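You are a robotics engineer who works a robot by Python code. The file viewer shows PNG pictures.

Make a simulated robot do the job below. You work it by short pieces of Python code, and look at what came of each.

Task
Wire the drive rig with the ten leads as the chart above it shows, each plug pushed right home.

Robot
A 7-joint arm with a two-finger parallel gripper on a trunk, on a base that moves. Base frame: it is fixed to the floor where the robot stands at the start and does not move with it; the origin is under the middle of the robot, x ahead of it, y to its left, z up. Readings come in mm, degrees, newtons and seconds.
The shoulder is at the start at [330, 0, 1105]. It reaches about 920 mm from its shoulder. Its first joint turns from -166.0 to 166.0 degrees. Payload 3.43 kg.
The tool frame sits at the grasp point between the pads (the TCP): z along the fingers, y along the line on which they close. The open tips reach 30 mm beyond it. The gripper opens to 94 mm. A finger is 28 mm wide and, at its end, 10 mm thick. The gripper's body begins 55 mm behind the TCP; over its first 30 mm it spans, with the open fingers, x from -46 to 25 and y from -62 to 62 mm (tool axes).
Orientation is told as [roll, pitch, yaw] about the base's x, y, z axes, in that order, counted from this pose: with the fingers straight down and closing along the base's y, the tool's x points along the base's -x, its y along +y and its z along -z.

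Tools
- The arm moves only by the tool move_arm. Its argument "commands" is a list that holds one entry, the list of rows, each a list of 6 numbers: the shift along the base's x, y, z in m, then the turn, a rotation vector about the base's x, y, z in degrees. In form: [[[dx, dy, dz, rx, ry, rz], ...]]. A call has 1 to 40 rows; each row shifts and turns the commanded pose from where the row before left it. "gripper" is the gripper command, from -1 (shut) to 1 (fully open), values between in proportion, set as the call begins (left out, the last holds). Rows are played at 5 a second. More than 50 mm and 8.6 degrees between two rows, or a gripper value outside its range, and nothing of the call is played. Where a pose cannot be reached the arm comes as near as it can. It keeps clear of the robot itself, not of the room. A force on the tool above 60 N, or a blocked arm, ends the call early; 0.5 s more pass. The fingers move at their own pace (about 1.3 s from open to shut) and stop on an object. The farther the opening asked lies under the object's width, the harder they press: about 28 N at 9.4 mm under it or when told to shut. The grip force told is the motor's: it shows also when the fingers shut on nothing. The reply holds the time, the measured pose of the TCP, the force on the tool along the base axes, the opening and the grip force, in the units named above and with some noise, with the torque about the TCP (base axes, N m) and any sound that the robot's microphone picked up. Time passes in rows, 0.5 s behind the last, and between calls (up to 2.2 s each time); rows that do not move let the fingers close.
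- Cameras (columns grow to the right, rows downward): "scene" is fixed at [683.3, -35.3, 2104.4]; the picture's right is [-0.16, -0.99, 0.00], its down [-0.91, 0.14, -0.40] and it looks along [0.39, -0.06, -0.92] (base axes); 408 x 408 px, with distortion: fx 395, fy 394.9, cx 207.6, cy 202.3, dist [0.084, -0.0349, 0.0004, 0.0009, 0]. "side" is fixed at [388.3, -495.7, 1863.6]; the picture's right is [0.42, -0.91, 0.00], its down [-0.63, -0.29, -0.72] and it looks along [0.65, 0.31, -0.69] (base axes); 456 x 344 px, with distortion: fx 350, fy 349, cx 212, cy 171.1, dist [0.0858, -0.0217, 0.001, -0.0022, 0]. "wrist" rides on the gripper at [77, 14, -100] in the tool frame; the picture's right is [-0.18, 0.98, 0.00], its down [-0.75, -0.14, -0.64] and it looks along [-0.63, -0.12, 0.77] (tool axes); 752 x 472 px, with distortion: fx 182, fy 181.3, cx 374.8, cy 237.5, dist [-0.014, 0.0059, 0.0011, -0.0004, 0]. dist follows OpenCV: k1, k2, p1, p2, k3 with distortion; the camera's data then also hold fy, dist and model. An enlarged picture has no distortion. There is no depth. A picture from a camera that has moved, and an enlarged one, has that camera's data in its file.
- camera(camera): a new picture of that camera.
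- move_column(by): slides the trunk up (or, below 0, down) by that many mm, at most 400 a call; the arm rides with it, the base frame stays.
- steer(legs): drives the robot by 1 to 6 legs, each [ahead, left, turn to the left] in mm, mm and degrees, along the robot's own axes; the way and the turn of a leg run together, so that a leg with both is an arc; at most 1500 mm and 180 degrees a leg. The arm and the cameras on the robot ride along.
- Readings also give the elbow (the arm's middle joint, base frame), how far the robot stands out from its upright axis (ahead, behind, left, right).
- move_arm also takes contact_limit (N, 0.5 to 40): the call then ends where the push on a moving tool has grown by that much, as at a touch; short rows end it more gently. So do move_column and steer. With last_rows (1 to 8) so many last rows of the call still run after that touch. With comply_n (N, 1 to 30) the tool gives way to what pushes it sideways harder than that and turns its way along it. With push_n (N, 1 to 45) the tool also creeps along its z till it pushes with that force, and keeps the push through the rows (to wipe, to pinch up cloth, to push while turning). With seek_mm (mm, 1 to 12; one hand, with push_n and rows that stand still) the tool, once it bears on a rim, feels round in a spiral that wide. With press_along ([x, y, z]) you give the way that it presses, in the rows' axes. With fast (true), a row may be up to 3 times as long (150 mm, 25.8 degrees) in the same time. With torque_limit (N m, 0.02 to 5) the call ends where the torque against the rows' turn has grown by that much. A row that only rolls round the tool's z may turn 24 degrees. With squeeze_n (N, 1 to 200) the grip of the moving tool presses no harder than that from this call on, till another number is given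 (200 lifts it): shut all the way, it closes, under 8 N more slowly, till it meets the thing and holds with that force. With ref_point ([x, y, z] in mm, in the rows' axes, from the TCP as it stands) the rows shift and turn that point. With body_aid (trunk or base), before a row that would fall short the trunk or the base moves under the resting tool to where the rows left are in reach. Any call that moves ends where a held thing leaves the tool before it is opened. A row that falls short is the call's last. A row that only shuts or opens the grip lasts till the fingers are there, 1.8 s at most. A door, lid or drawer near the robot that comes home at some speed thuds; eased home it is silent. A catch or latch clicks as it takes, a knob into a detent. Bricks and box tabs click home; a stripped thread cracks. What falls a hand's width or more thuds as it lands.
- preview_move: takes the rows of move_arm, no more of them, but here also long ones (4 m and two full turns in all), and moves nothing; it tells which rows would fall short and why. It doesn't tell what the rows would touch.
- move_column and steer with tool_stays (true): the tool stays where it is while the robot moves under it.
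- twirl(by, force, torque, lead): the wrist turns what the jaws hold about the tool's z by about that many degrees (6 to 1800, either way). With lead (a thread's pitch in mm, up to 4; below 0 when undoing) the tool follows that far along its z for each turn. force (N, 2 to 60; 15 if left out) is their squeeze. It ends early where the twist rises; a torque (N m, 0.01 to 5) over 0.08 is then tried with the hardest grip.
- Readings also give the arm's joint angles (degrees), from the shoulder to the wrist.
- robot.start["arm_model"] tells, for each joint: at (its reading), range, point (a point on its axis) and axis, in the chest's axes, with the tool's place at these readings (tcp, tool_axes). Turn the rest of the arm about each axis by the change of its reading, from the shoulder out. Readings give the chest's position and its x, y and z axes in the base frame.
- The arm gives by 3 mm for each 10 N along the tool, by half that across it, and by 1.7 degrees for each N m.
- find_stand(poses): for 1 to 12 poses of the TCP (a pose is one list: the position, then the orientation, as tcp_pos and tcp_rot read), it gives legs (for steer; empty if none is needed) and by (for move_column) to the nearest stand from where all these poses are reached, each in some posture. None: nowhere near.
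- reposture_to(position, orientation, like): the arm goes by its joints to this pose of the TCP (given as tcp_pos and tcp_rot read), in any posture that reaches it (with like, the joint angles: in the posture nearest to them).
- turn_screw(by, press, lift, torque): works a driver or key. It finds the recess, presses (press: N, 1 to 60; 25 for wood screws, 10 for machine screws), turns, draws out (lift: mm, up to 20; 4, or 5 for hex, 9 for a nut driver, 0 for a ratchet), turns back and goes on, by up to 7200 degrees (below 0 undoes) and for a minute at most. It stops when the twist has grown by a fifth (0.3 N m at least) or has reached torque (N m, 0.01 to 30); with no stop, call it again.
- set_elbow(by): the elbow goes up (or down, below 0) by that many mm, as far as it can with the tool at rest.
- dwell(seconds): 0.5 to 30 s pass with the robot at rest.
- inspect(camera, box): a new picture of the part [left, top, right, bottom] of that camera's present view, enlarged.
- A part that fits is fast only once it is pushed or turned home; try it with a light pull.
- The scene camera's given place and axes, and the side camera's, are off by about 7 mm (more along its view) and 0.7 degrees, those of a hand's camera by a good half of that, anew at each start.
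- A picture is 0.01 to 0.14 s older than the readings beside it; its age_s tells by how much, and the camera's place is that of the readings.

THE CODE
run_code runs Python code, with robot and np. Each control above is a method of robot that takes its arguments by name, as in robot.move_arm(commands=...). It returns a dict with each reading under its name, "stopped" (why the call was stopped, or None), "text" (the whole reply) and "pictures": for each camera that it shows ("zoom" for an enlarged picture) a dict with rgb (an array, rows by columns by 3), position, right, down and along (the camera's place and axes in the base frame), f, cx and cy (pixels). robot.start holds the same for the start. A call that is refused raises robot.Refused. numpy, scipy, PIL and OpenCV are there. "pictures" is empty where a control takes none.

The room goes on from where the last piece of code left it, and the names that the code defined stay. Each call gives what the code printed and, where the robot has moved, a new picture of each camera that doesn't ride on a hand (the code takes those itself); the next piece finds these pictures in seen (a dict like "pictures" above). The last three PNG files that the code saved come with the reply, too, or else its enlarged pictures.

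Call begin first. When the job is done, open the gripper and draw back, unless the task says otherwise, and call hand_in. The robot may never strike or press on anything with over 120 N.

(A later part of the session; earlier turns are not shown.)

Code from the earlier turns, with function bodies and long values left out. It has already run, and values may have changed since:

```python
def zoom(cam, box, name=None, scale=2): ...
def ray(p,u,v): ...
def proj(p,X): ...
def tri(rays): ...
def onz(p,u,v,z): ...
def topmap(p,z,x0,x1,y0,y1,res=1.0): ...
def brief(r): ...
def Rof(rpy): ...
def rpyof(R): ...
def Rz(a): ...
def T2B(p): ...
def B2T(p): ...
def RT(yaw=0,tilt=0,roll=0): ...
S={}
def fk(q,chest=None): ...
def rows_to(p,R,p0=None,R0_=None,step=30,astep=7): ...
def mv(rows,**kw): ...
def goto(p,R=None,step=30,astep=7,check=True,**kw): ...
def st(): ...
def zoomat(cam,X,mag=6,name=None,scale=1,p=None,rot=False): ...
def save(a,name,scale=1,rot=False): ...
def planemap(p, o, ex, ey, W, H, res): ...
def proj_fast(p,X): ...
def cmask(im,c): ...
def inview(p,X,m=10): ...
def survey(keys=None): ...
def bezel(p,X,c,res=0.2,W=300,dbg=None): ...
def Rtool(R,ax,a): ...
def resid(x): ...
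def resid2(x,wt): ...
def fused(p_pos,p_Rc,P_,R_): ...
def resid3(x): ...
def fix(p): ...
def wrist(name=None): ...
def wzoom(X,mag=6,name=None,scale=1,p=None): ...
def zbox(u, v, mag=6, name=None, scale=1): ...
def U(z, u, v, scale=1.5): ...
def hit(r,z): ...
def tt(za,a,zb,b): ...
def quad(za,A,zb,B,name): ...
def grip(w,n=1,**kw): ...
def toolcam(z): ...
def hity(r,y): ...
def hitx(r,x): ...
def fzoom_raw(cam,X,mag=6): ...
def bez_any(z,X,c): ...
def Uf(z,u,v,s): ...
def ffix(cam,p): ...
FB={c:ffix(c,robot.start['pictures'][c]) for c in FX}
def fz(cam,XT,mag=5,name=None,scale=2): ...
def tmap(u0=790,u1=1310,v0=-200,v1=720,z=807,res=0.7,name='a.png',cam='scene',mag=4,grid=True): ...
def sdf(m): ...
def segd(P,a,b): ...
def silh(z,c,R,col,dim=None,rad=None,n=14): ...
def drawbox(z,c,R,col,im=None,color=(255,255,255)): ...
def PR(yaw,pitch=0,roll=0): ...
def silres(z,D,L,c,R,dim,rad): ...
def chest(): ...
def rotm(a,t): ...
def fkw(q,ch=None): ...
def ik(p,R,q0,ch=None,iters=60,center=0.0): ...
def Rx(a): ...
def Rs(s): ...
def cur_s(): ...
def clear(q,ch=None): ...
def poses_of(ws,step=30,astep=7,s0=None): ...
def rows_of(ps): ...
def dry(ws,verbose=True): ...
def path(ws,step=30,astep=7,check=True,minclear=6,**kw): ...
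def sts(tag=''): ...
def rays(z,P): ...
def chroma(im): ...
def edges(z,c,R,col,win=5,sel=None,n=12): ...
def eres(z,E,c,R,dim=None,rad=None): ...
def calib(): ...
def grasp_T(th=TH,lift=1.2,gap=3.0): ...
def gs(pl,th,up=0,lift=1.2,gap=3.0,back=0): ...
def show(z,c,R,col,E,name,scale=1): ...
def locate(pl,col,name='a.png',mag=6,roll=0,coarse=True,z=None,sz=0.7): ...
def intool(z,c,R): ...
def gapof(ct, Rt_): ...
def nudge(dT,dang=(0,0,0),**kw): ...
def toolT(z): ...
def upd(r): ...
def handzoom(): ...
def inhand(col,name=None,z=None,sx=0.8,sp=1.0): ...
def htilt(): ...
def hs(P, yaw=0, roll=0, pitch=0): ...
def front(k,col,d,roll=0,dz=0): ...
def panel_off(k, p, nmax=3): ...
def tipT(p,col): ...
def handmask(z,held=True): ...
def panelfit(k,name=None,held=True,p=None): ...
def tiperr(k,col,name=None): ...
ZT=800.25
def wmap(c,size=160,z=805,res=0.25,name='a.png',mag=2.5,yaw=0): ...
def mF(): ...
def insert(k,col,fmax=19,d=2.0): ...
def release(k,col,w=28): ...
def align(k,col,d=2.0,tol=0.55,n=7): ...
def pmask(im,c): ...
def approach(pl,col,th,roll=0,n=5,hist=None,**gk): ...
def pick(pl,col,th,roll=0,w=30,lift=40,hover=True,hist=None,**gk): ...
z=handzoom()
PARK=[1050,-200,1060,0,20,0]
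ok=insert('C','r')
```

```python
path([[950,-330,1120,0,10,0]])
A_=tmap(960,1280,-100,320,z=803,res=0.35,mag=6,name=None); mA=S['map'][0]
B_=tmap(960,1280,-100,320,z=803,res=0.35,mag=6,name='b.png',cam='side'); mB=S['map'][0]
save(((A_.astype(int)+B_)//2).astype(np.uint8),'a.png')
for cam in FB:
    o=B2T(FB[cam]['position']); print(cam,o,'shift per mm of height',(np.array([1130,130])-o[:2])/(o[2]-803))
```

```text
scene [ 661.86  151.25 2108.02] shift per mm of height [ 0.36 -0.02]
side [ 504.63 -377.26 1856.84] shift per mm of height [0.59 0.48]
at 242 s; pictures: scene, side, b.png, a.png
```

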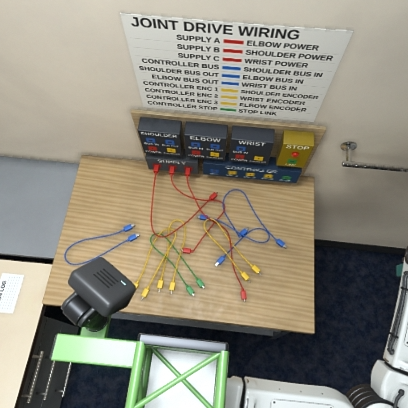

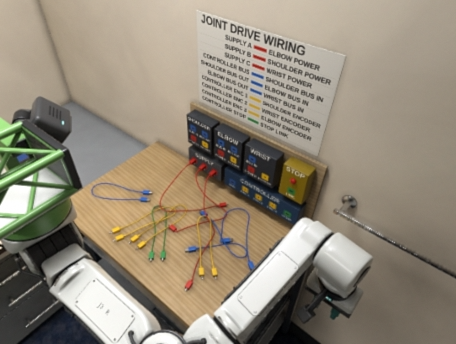

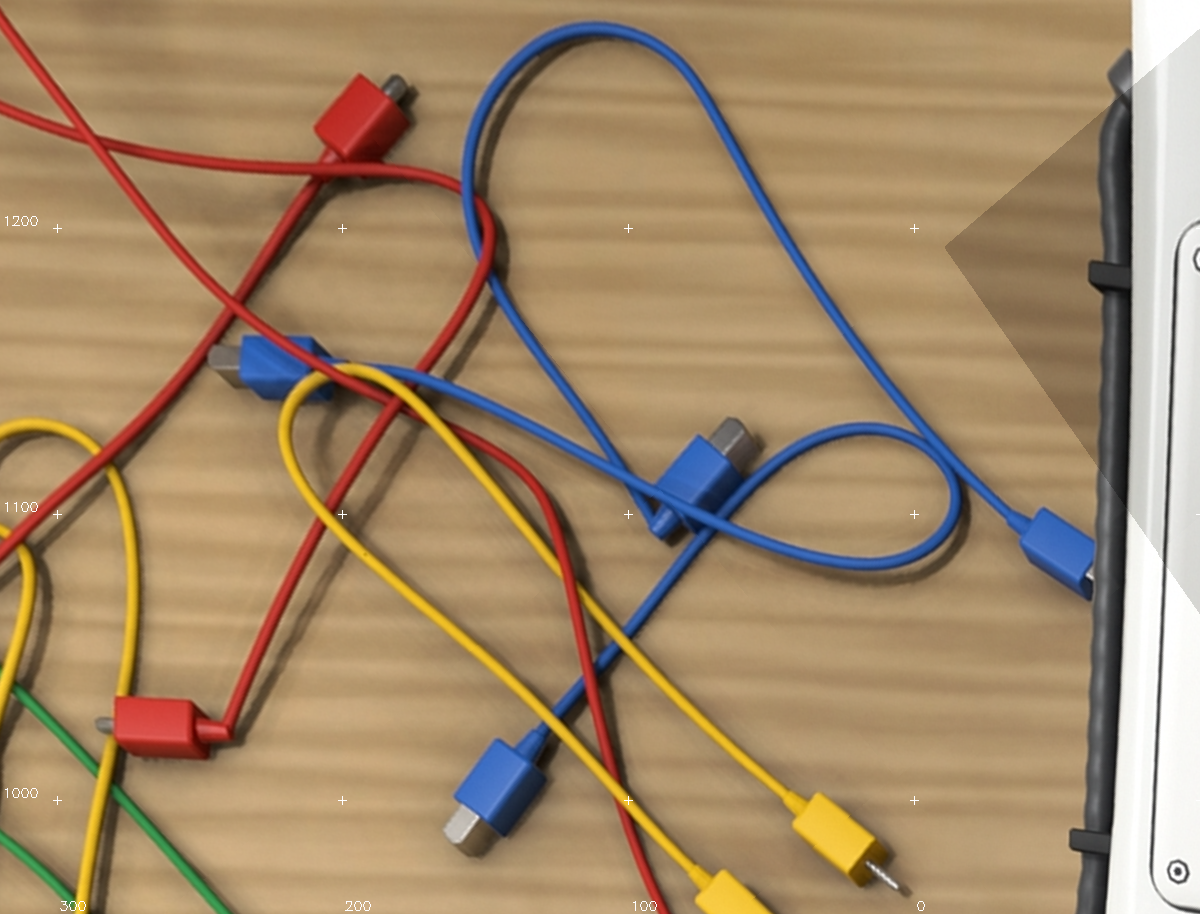

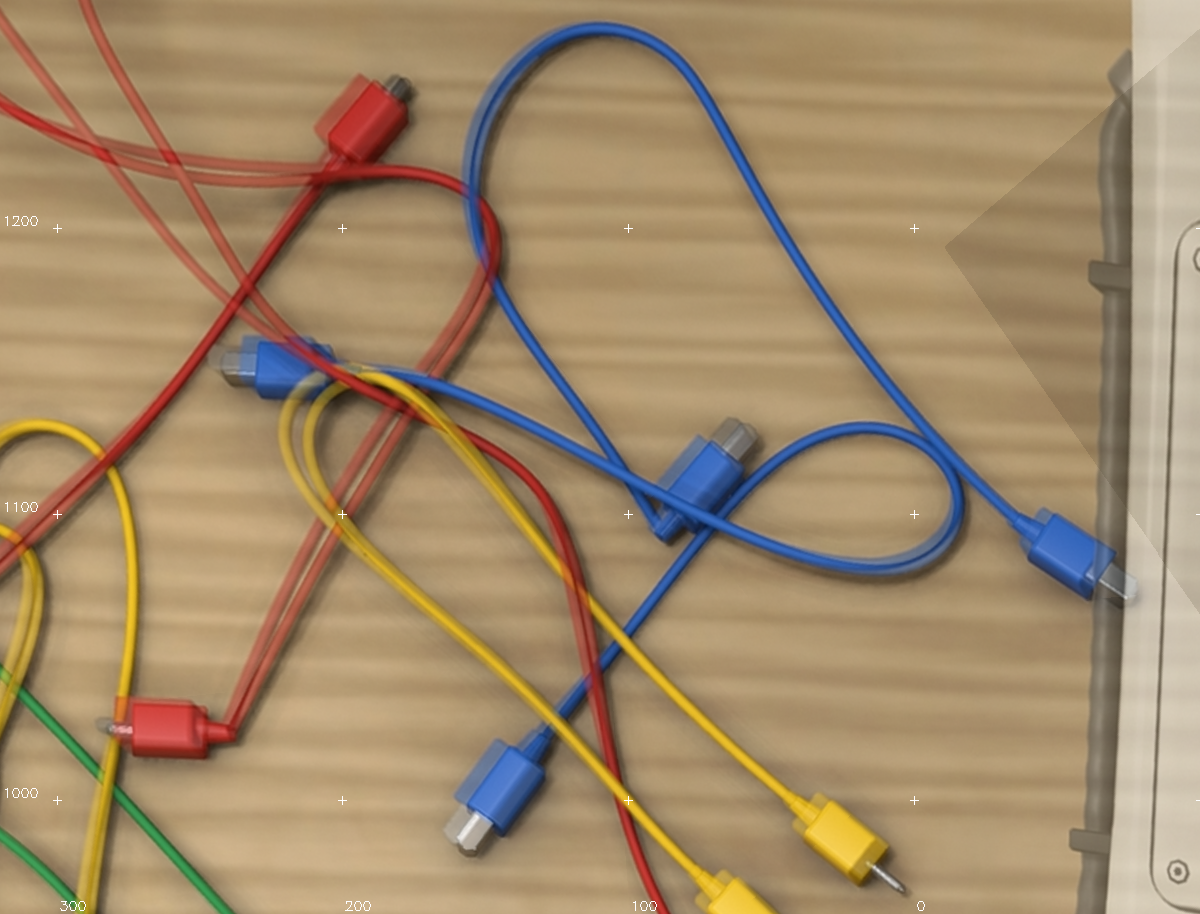

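```python
ZF=ZT+31.8
def cable_grab(u,v,yaw,tilt=0,w=22,z=None,sq=12):
    off=B2T(Rs([0,0,0,yaw,tilt,0])@np.array([0,0,30.])); low=14*abs(np.sin(np.radians(tilt)))
    s=np.r_[np.array([u,v,(ZT+1.8 if z is None else z)+low])-off,yaw,tilt,0]
    if abs(S['r']['grip_width']-w)>2: grip(w)
    path([s+[0,0,70,0,0,0],s+[0,0,25,0,0,0]]); path([s],step=6,contact_limit=4,check=False)
    d=s[:3]-cur_s()[:3]
    if d[2]<-1.5 and not S['r']['stopped']: nudge([0,0,d[2]*0.7],contact_limit=4)
    wzoom(T2B([u,v,808]),4,'b.png')
    grip(0,squeeze_n=sq); upd(robot.dwell(seconds=0.5)); sts('grab')
    return s
def letgo(w=22,up=70):
    grip(w,squeeze_n=200); s=cur_s(); path([s+[0,0,up,0,0,0]],check=False,step=20)
path([[1000,-100,1000,45,0,0]])
s=cable_grab(1078,20,90)
path([s+[-10,-40,25,0,0,0],s+[-45,-135,30,0,0,0]],step=8,contact_limit=5); sts()
fz('scene',[1100,60,820],3,'a.png'); wrist('c.png')
```

```text
grab s [1077.6   22.5  830.2   90.5   -0.2   -0.1] F [-0.5 -0.4 -0.1] w 3.6 12.1 q [71, 71, -105, 110, 66, -83, -48] clr (85.3, 'hand/table') t 250.7
 s [1033.  -114.7  862.2   90.    -0.    -0.1] F [-0.1  0.6 -0.8] w 3.6 12.8 q [84, 76, -103, 106, 72, -82, -65] clr (115.6, 'hand/table') t 257.1
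at 257 s; pictures: scene, side, b.png, a.png, c.png
```

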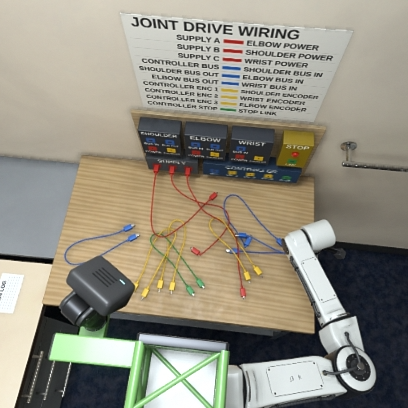

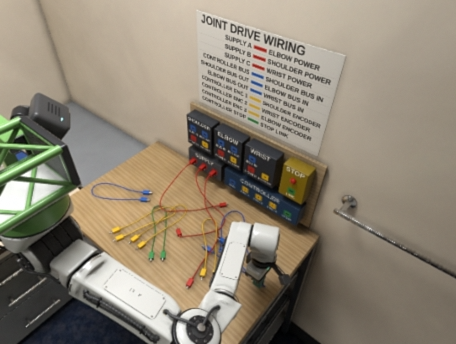

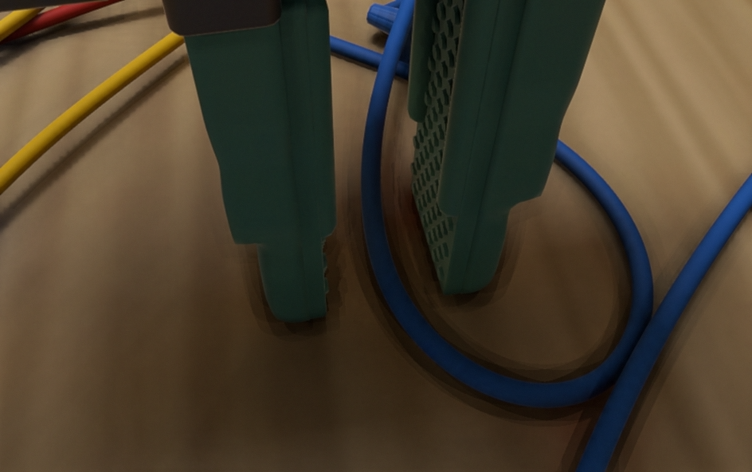

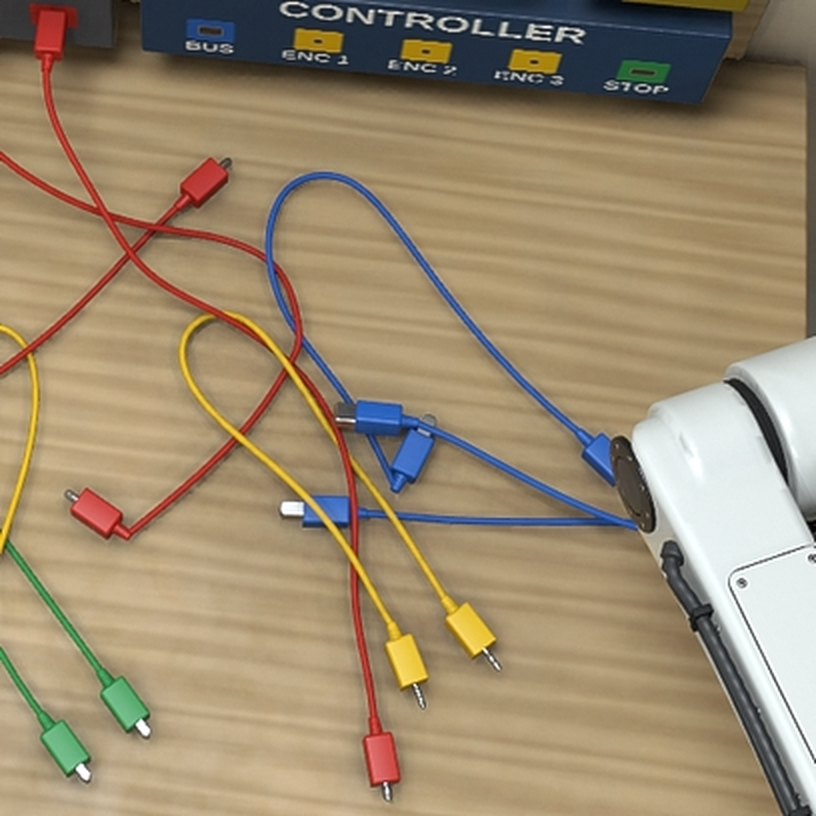

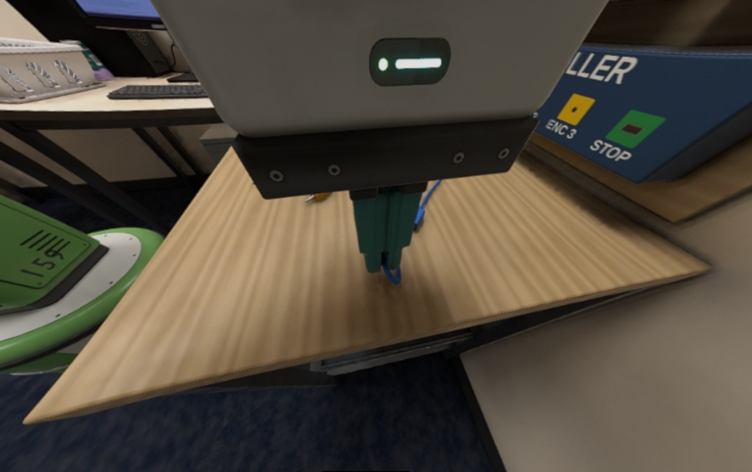

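```python
path([[1030,-215,890,90,0,0]],step=8,contact_limit=5); sts()
fz('scene',[1050,20,820],3,'a.png')
path([[1010,-170,1030,90,0,0],[980,-70,1170,90,0,0]],step=15); upd(robot.dwell(seconds=1)); sts()
fz('scene',[1050,20,820],3,'b.png'); fz('side',[1000,-30,950],2.5,'c.png')
```

```text
s [1030.7 -216.7  890.2   90.    -0.    -0.1] F [ 0.1  0.2 -0.7] w 3.6 12.1 q [85, 79, -99, 92, 79, -82, -81] clr (145.8, 'hand/table') t 261.7
 s [ 979.3  -67.5 1172.2   89.9    0.2    0.4] F [-0.3 -0.5  0.4] w 3.6 12.9 q [91, 102, -71, 121, 111, -99, -56] clr (288.0, 'hand/rig') t 267.7
at 268 s; pictures: scene, side, a.png, b.png, c.png
```

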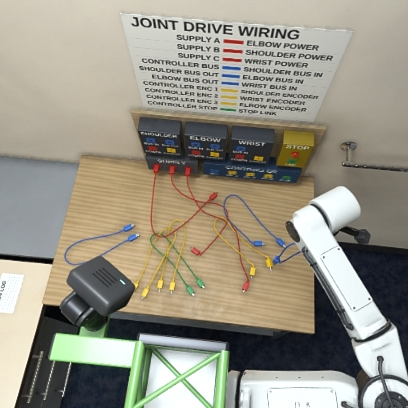

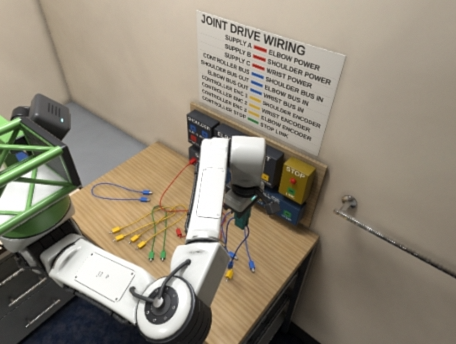

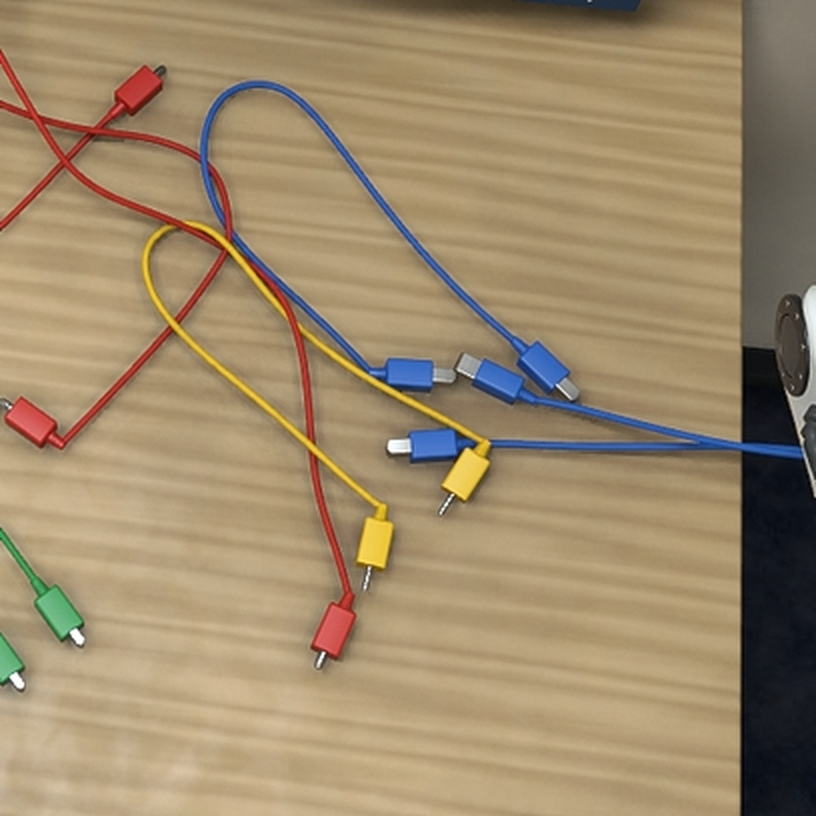

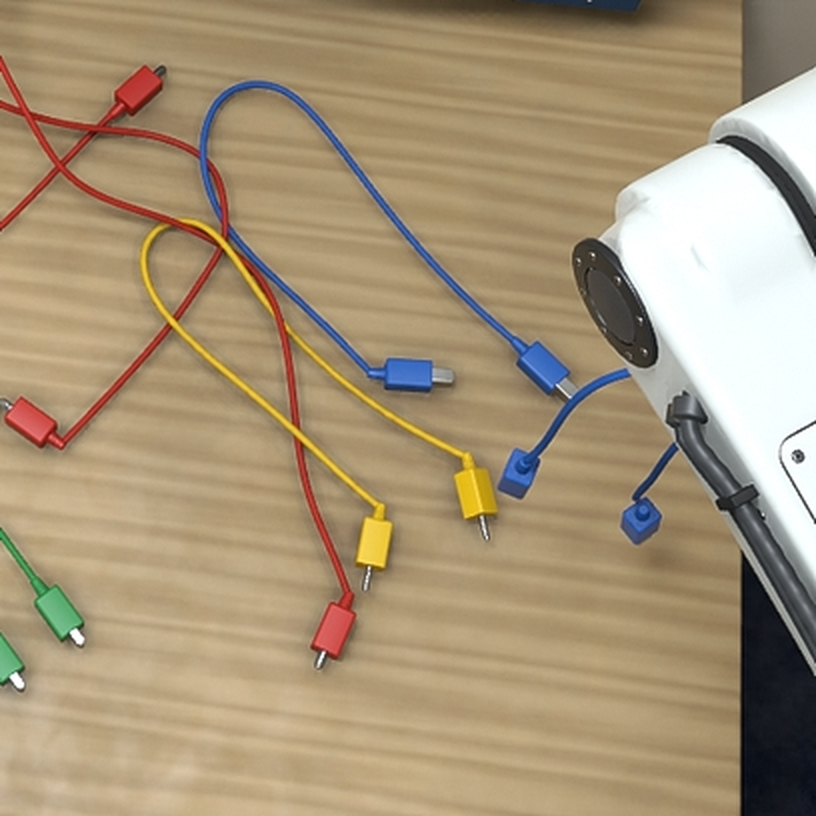

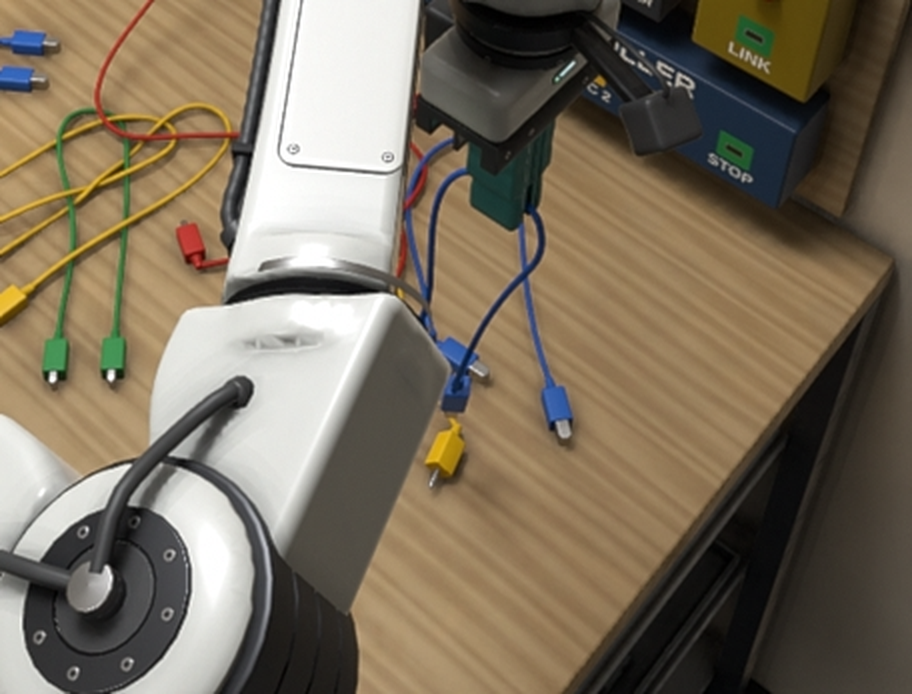

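```python
W_=[[1020,200,1190,50,10,0],[1150,460,1180,20,20,0]]
dry(W_+[[1160,480,1090,20,20,0],[1185,600,960,35,35,0],[1195,655,835,45,40,0]])
path(W_,step=18,astep=4); upd(robot.dwell(seconds=2)); sts()
fz('side',[1150,460,950],3,'a.png'); fz('scene',[1150,460,850],3,'b.png')
```

```text
dry: q [-5, 64, -97, 69, 37, -45, 50] err 0.0 clear (36.7, 'hand/table') | every row is in reach
 s [1149.4  459.1 1179.5   20.    20.    -0.3] F [-0.6 -0.1 -1.2] w 3.6 11.9 q [19, 109, -86, 105, 90, -82, 68] clr (169.1, 'hand/wall') t 279.8
at 280 s; pictures: scene, side, a.png, b.png
```

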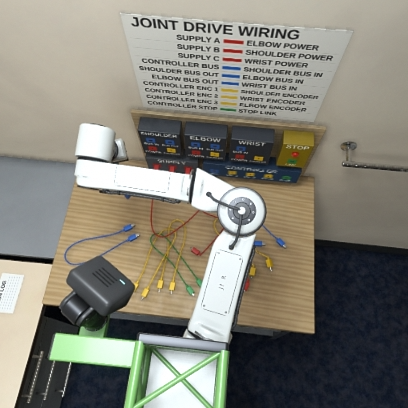

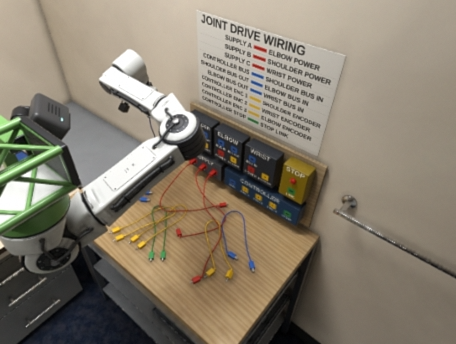

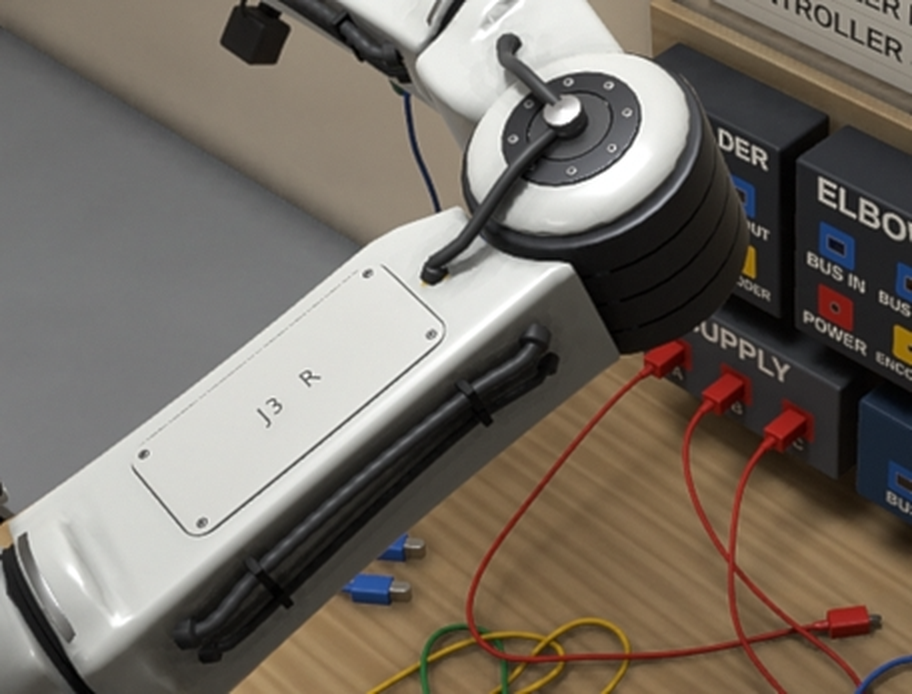

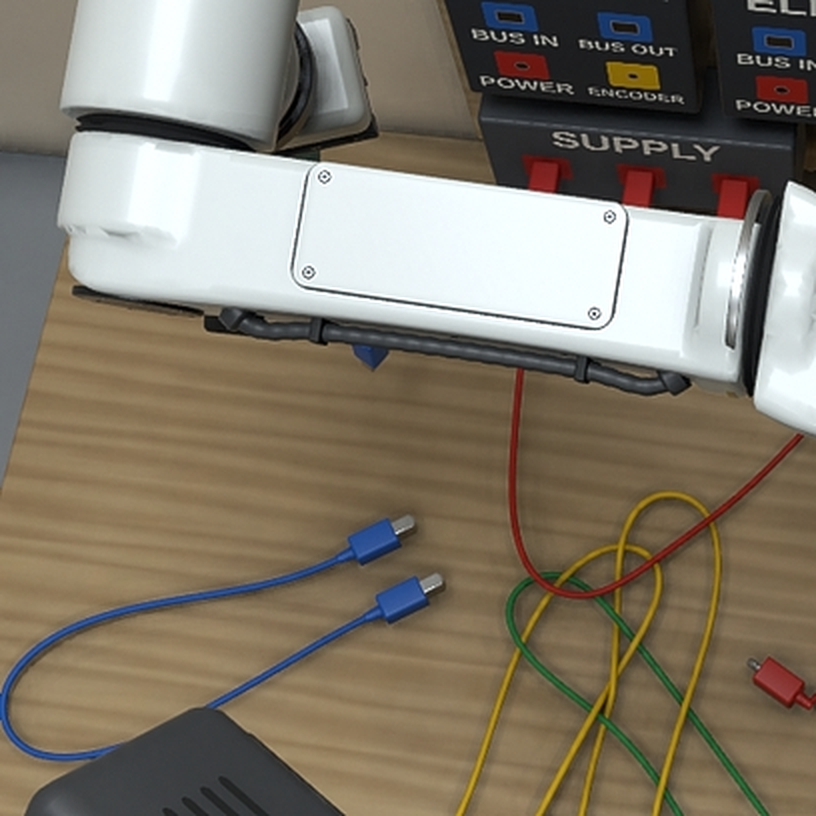

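```python
path([[1160,470,1085,20,20,0],[1175,560,1020,28,28,0],[1190,625,930,38,35,0],[1195,650,836,45,40,0]],step=12,astep=3,contact_limit=6); sts()
letgo(w=26)
path([[1050,300,1080,20,20,0],PARK]); tmap()
```

```text
s [1194.3  652.   835.    45.    39.5    0.1] F [0.7 0.4 0.2] w 3.6 12.5 q [-6, 73, -112, 71, 42, -38, 62] clr (37.6, 'hand/table') t 298.6
at 308 s; pictures: scene, side, a.png
```

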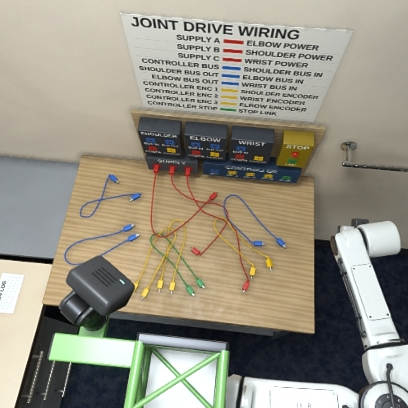

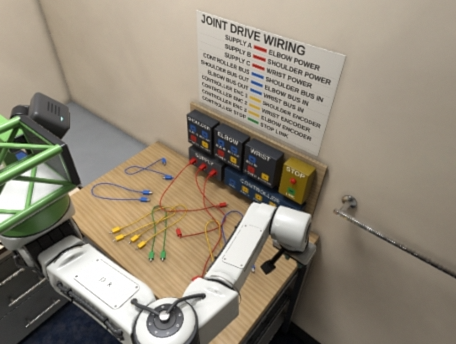

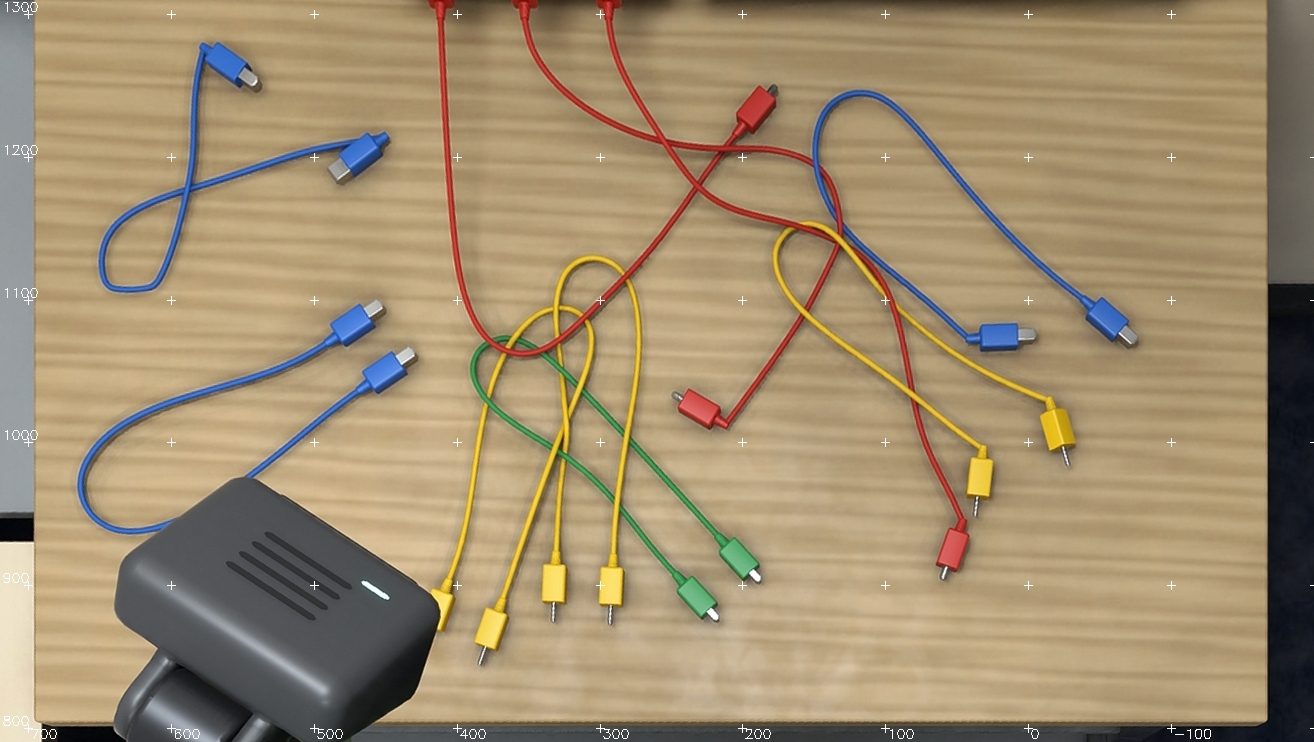

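```python
path([[1150,50,1000,0,10,0]])
s=cable_grab(1227,145,-24,tilt=10,w=20)
path([s+[-20,5,80,0,0,0],s+[-60,0,200,10,0,0]],step=8,contact_limit=4); sts()
fz('side',[1130,100,860],3.5,'a.png'); wrist('c.png')
```

```text
grab s [1223.3  147.1  832.   -24.1   10.1    0.1] F [ 0.2  0.9 -0.6] w 3.4 11.9 q [41, 82, -114, 90, 71, -64, 81] clr (32.3, 'hand/rig') t 317.3
 s [1161.9  148.7 1035.9  -14.    10.2   -0.1] F [ 0.5 -0.7 -0.1] w 3.4 11.9 q [53, 101, -98, 114, 86, -76, 76] clr (93.9, 'hand/rig') t 326.3
at 326 s; pictures: scene, side, b.png, a.png, c.png
```

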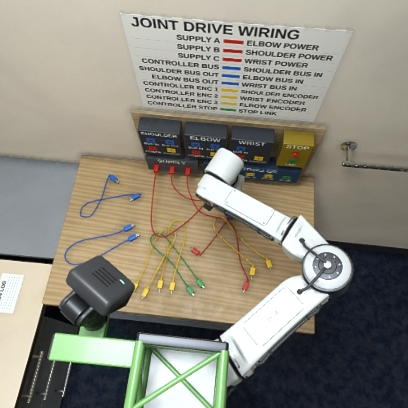

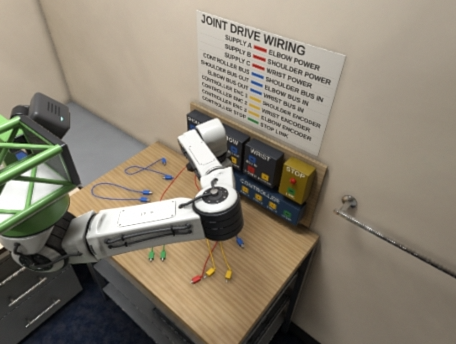

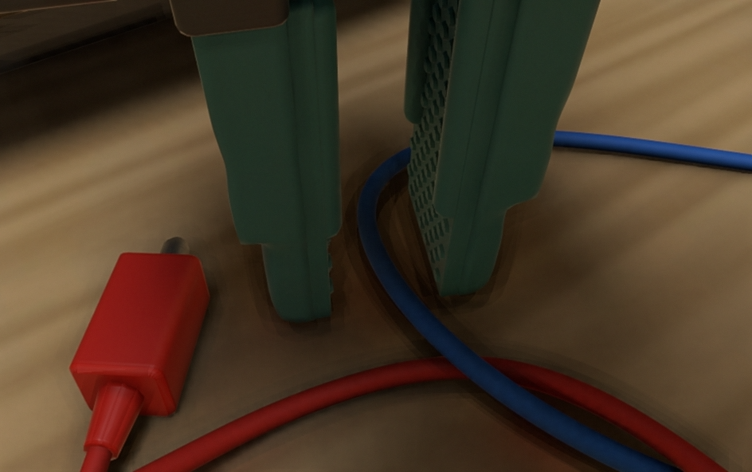

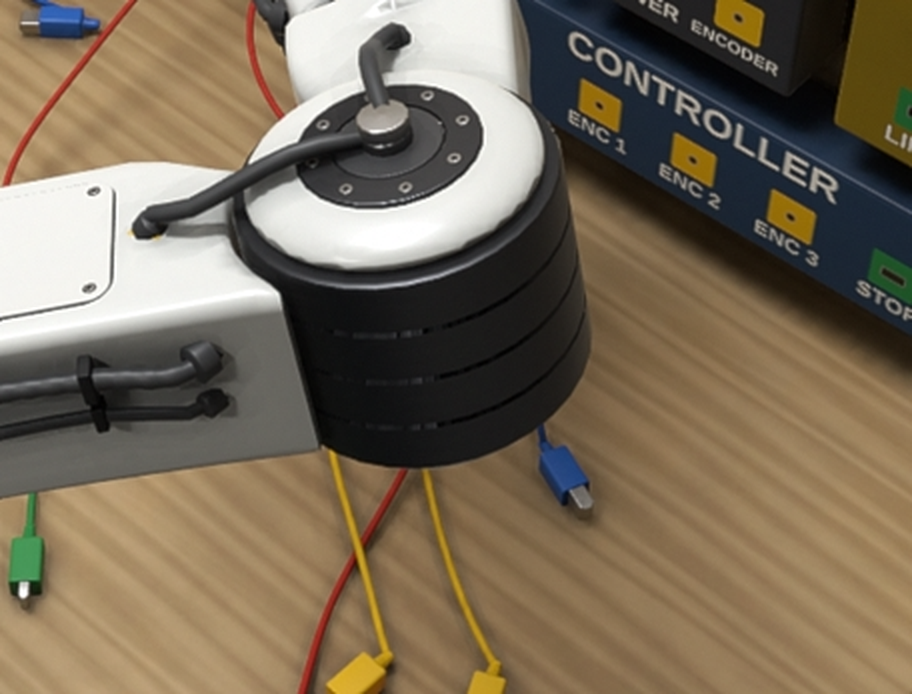

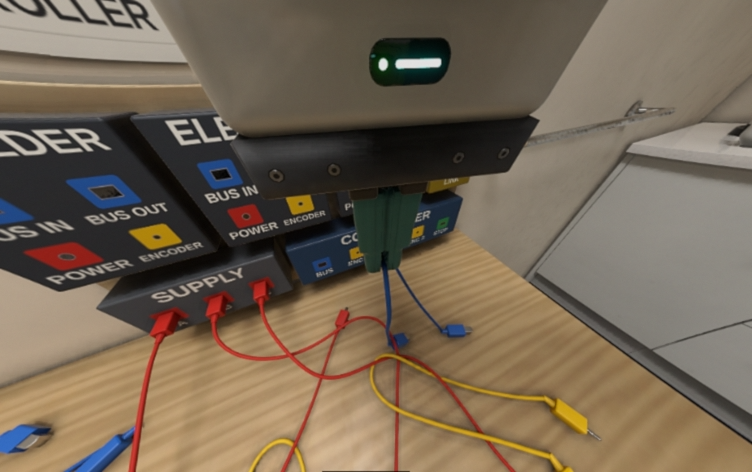

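```python
path([[1165,130,1110,-10,5,0]],step=8,contact_limit=4); upd(robot.dwell(seconds=1)); sts()
p=wrist('a.png'); wzoom(T2B([1150,130,830]),3,'b.png',p=p)
```

```text
s [1164.2  128.2 1109.4  -10.3    4.8   -0. ] F [ 0.1  0.5 -1.1] w 3.4 12.6 q [53, 106, -90, 107, 101, -83, 64] clr (105.5, 'hand/rig') t 331.1
at 331 s; pictures: scene, side, a.png, b.png
```

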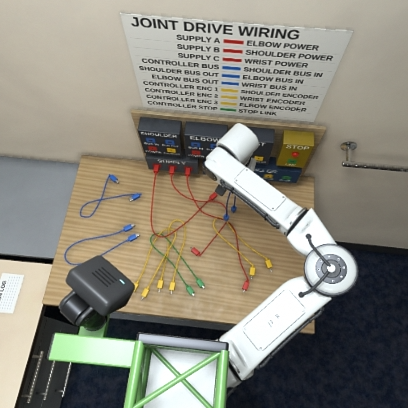

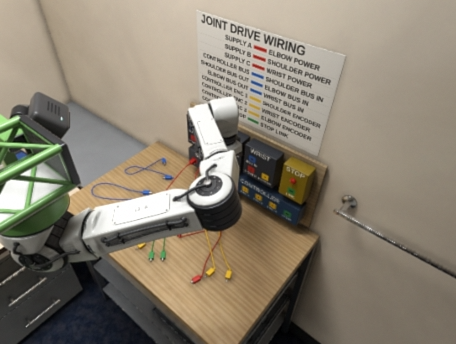

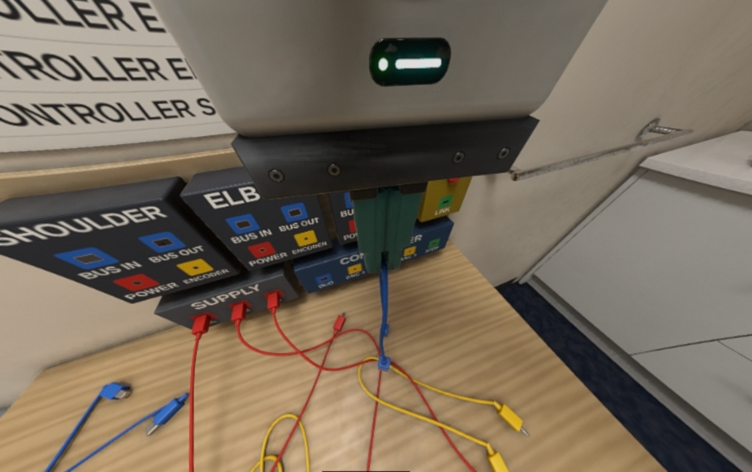

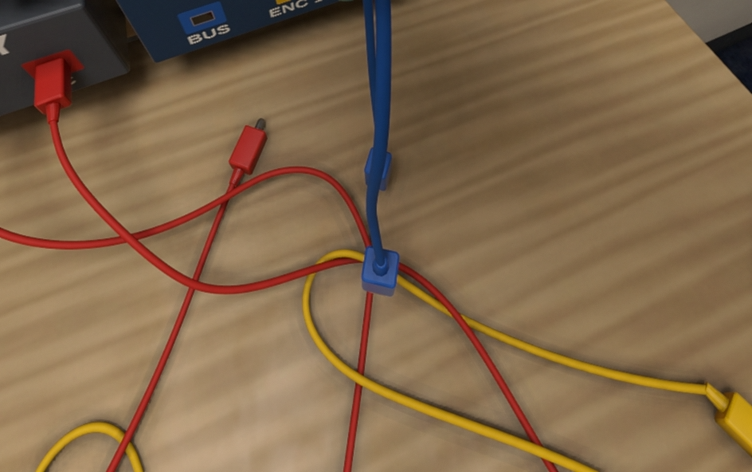

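```python
path([[1130,80,1190,0,0,0],[910,-90,1190,60,0,0]],step=15,astep=4); upd(robot.dwell(seconds=2)); sts()
fz('scene',[910,-90,860],3,'b.png'); fz('side',[910,-90,900],3,'c.png')
```

```text
s [ 910.4  -91.1 1191.1   60.2    0.2    0.3] F [0.1 0.1 0.1] w 3.4 12.3 q [102, 104, -68, 127, 115, -99, -31] clr (353.7, 'hand/rig') t 339.4
at 340 s; pictures: scene, side, b.png, c.png
```

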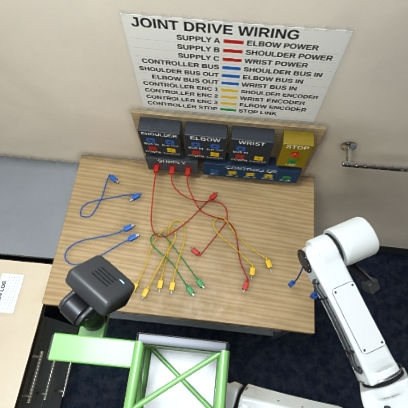

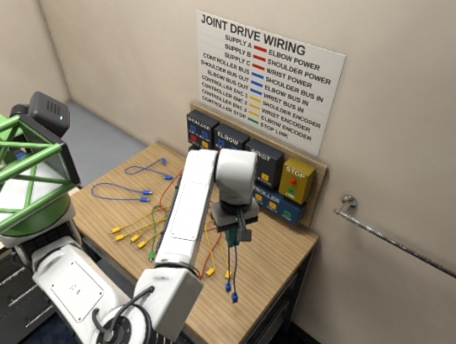

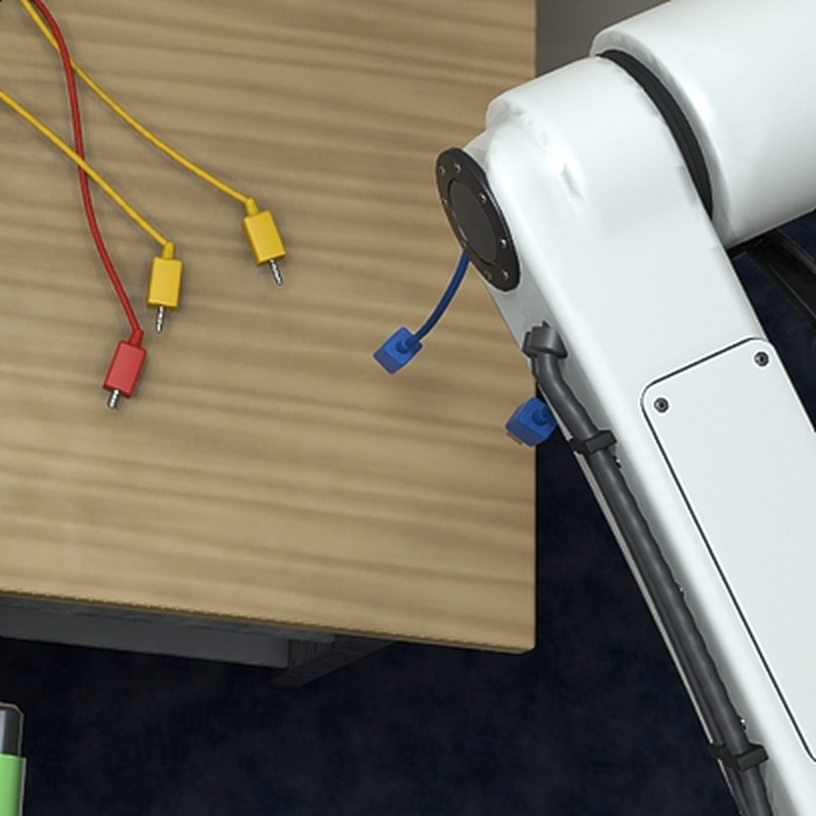

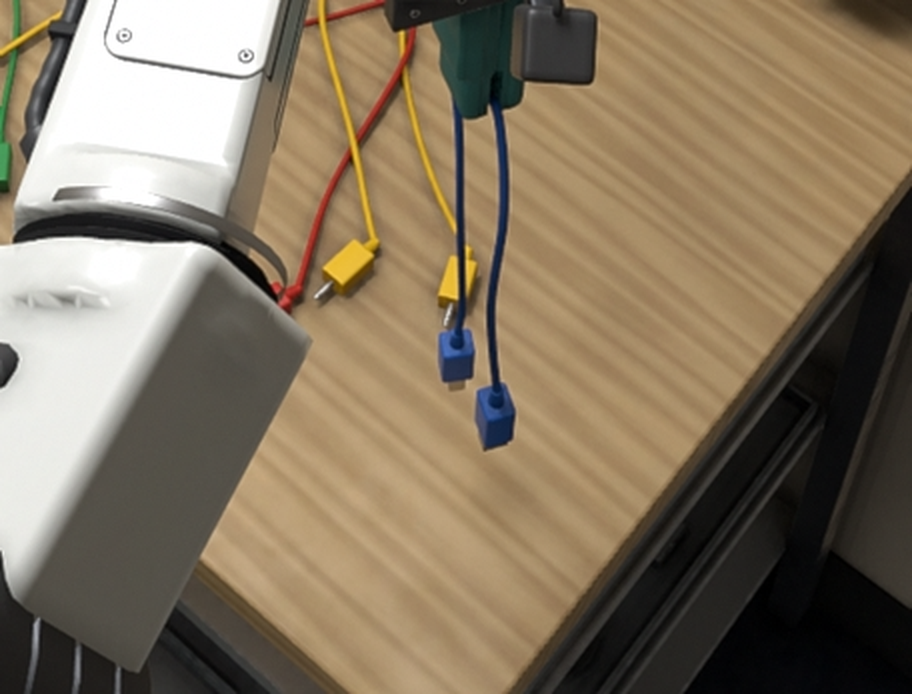

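```python
path([[900,-72,1165,65,0,0],[970,-78,1080,75,0,0],[1070,-88,975,85,0,0],[1150,-95,870,90,0,0],[1165,-95,835,90,0,0]],step=12,astep=3,contact_limit=6); sts()
letgo(w=26)
PARK=[960,-330,1120,0,10,0]
path([[1080,-200,1050,45,5,0],PARK]); tmap()
```

```text
s [1165.2  -94.9  833.    90.4   -0.1    0. ] F [-0.6  0.2  1.3] w 3.4 12.8 q [61, 74, -100, 76, 77, -77, -72] clr (66.1, 'wrist/button') t 359.4
at 365 s; pictures: scene, side, a.png
```

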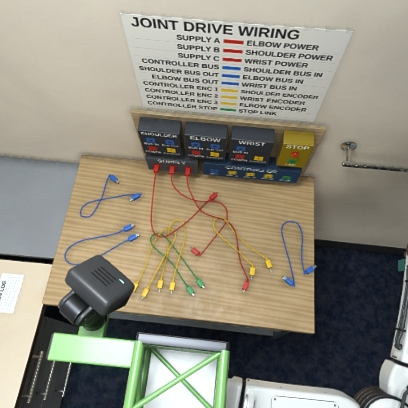

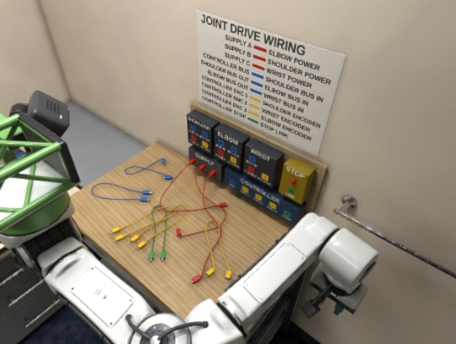

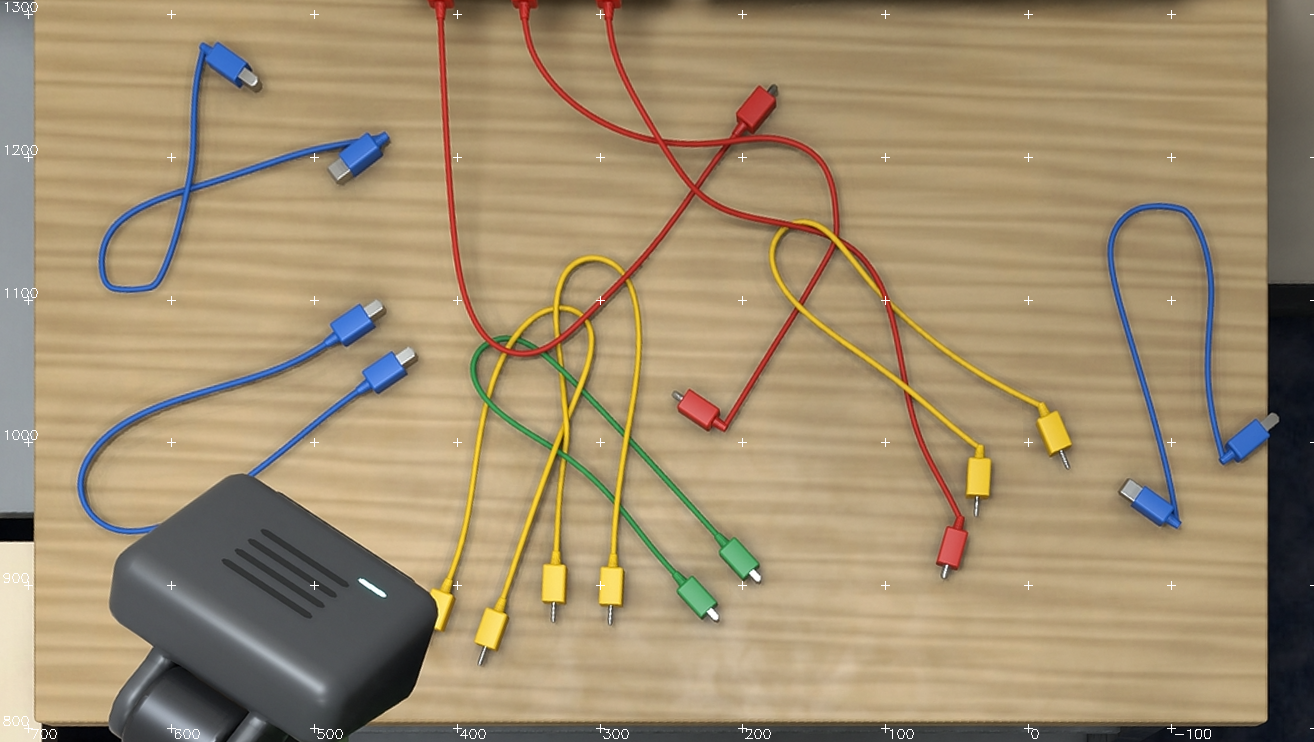

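```python
pl=(975,35,178); th=33
path([[980,-100,1020,80,25,0],gs(pl,th,100)])
pl=pick(pl,'y',th,lift=40)
W_=[hs([960,110,950],140,pitch=10),hs([930,130,1080],90,pitch=25)]
dry(W_+[hs([900,90,1220],60,pitch=40),hs([900,20,1340],40,pitch=45)])
```

```text
hover [979.53  34.58 176.45 809.12] (np.float64(0.2), 61, 0.062)
plug [978.98  34.36 176.73 807.27] [0.18, 62.0, 0.032] gap/lift/y [6.15, 6.03, -0.75] corr [-2.53  1.01 -4.83] 0.1
plug [977.53  35.03 176.95 806.95] [0.32, 58.0, 0.027] gap/lift/y [3.87, 1.58, -0.3] corr [-0.27  0.45 -0.39] 0.2
closed s [997.2  33.7 837.3 176.5  32.9  -0.2] F [ 0.5  0.9 -0.3] w 14.8 28.5 q [62, 78, -111, 100, 97, -95, -136] clr (54.3, 'hand/table') t 377.1
inhand [-0.33 -0.   34.04 33.22] d [ 0.5  -0.    0.4   0.29] n 24 good 24 gap 3.72
dry: q [112, 66, -33, 138, 133, -66, -6] err 0.0 clear (108.3, 'hand/table') | every row is in reach
at 379 s; pictures: scene, side, a.png, b.png
```

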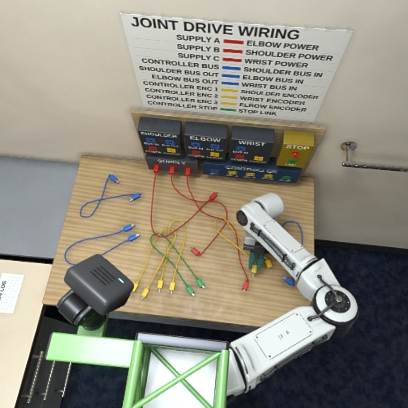

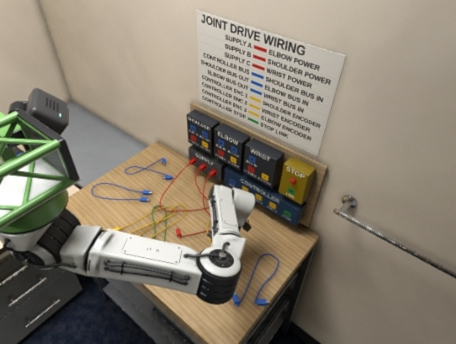

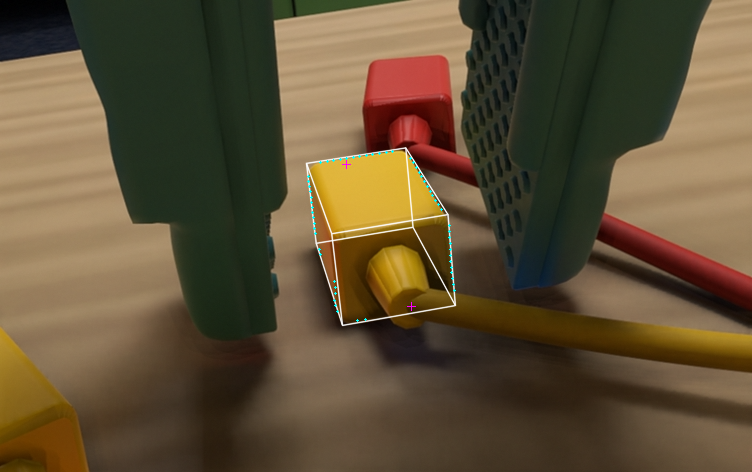

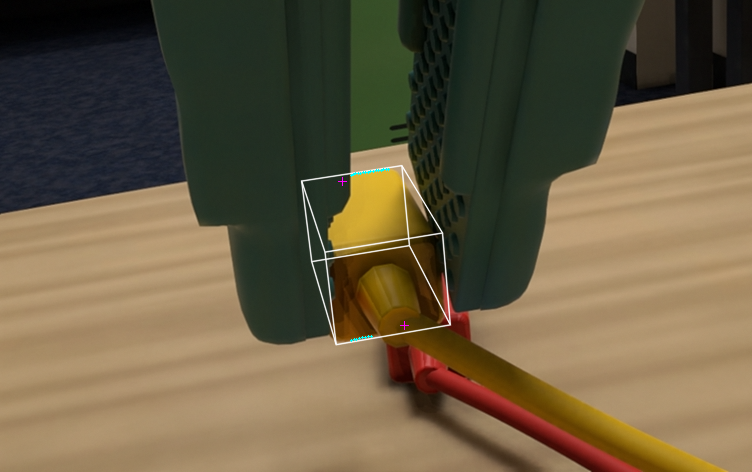

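```python
path(W_,step=10,astep=4,contact_limit=4); sts()
fz('scene',[1080,120,830],3,'a.png')
path([hs([910,100,1200],60,pitch=40)],step=10,astep=4,contact_limit=4); sts()
fz('scene',[1080,120,830],3,'b.png'); fz('side',[1050,120,900],2.5,'c.png')
```

```text
s [ 931.6  102.5 1098.5   89.8   58.1    0.2] F [ 0.6  0.3 -0.1] w 14.8 28.0 q [99, 88, -86, 130, 143, -66, -68] clr (259.7, 'hand/table') t 389.3
 s [ 892.1   72.3 1210.3   60.1   73.2    0.1] F [ 0.1  0.4 -0.4] w 14.8 27.6 q [122, 85, -71, 142, 154, -51, -52] clr (337.6, 'hand/table') t 394.6
at 395 s; pictures: scene, side, a.png, b.png, c.png
```

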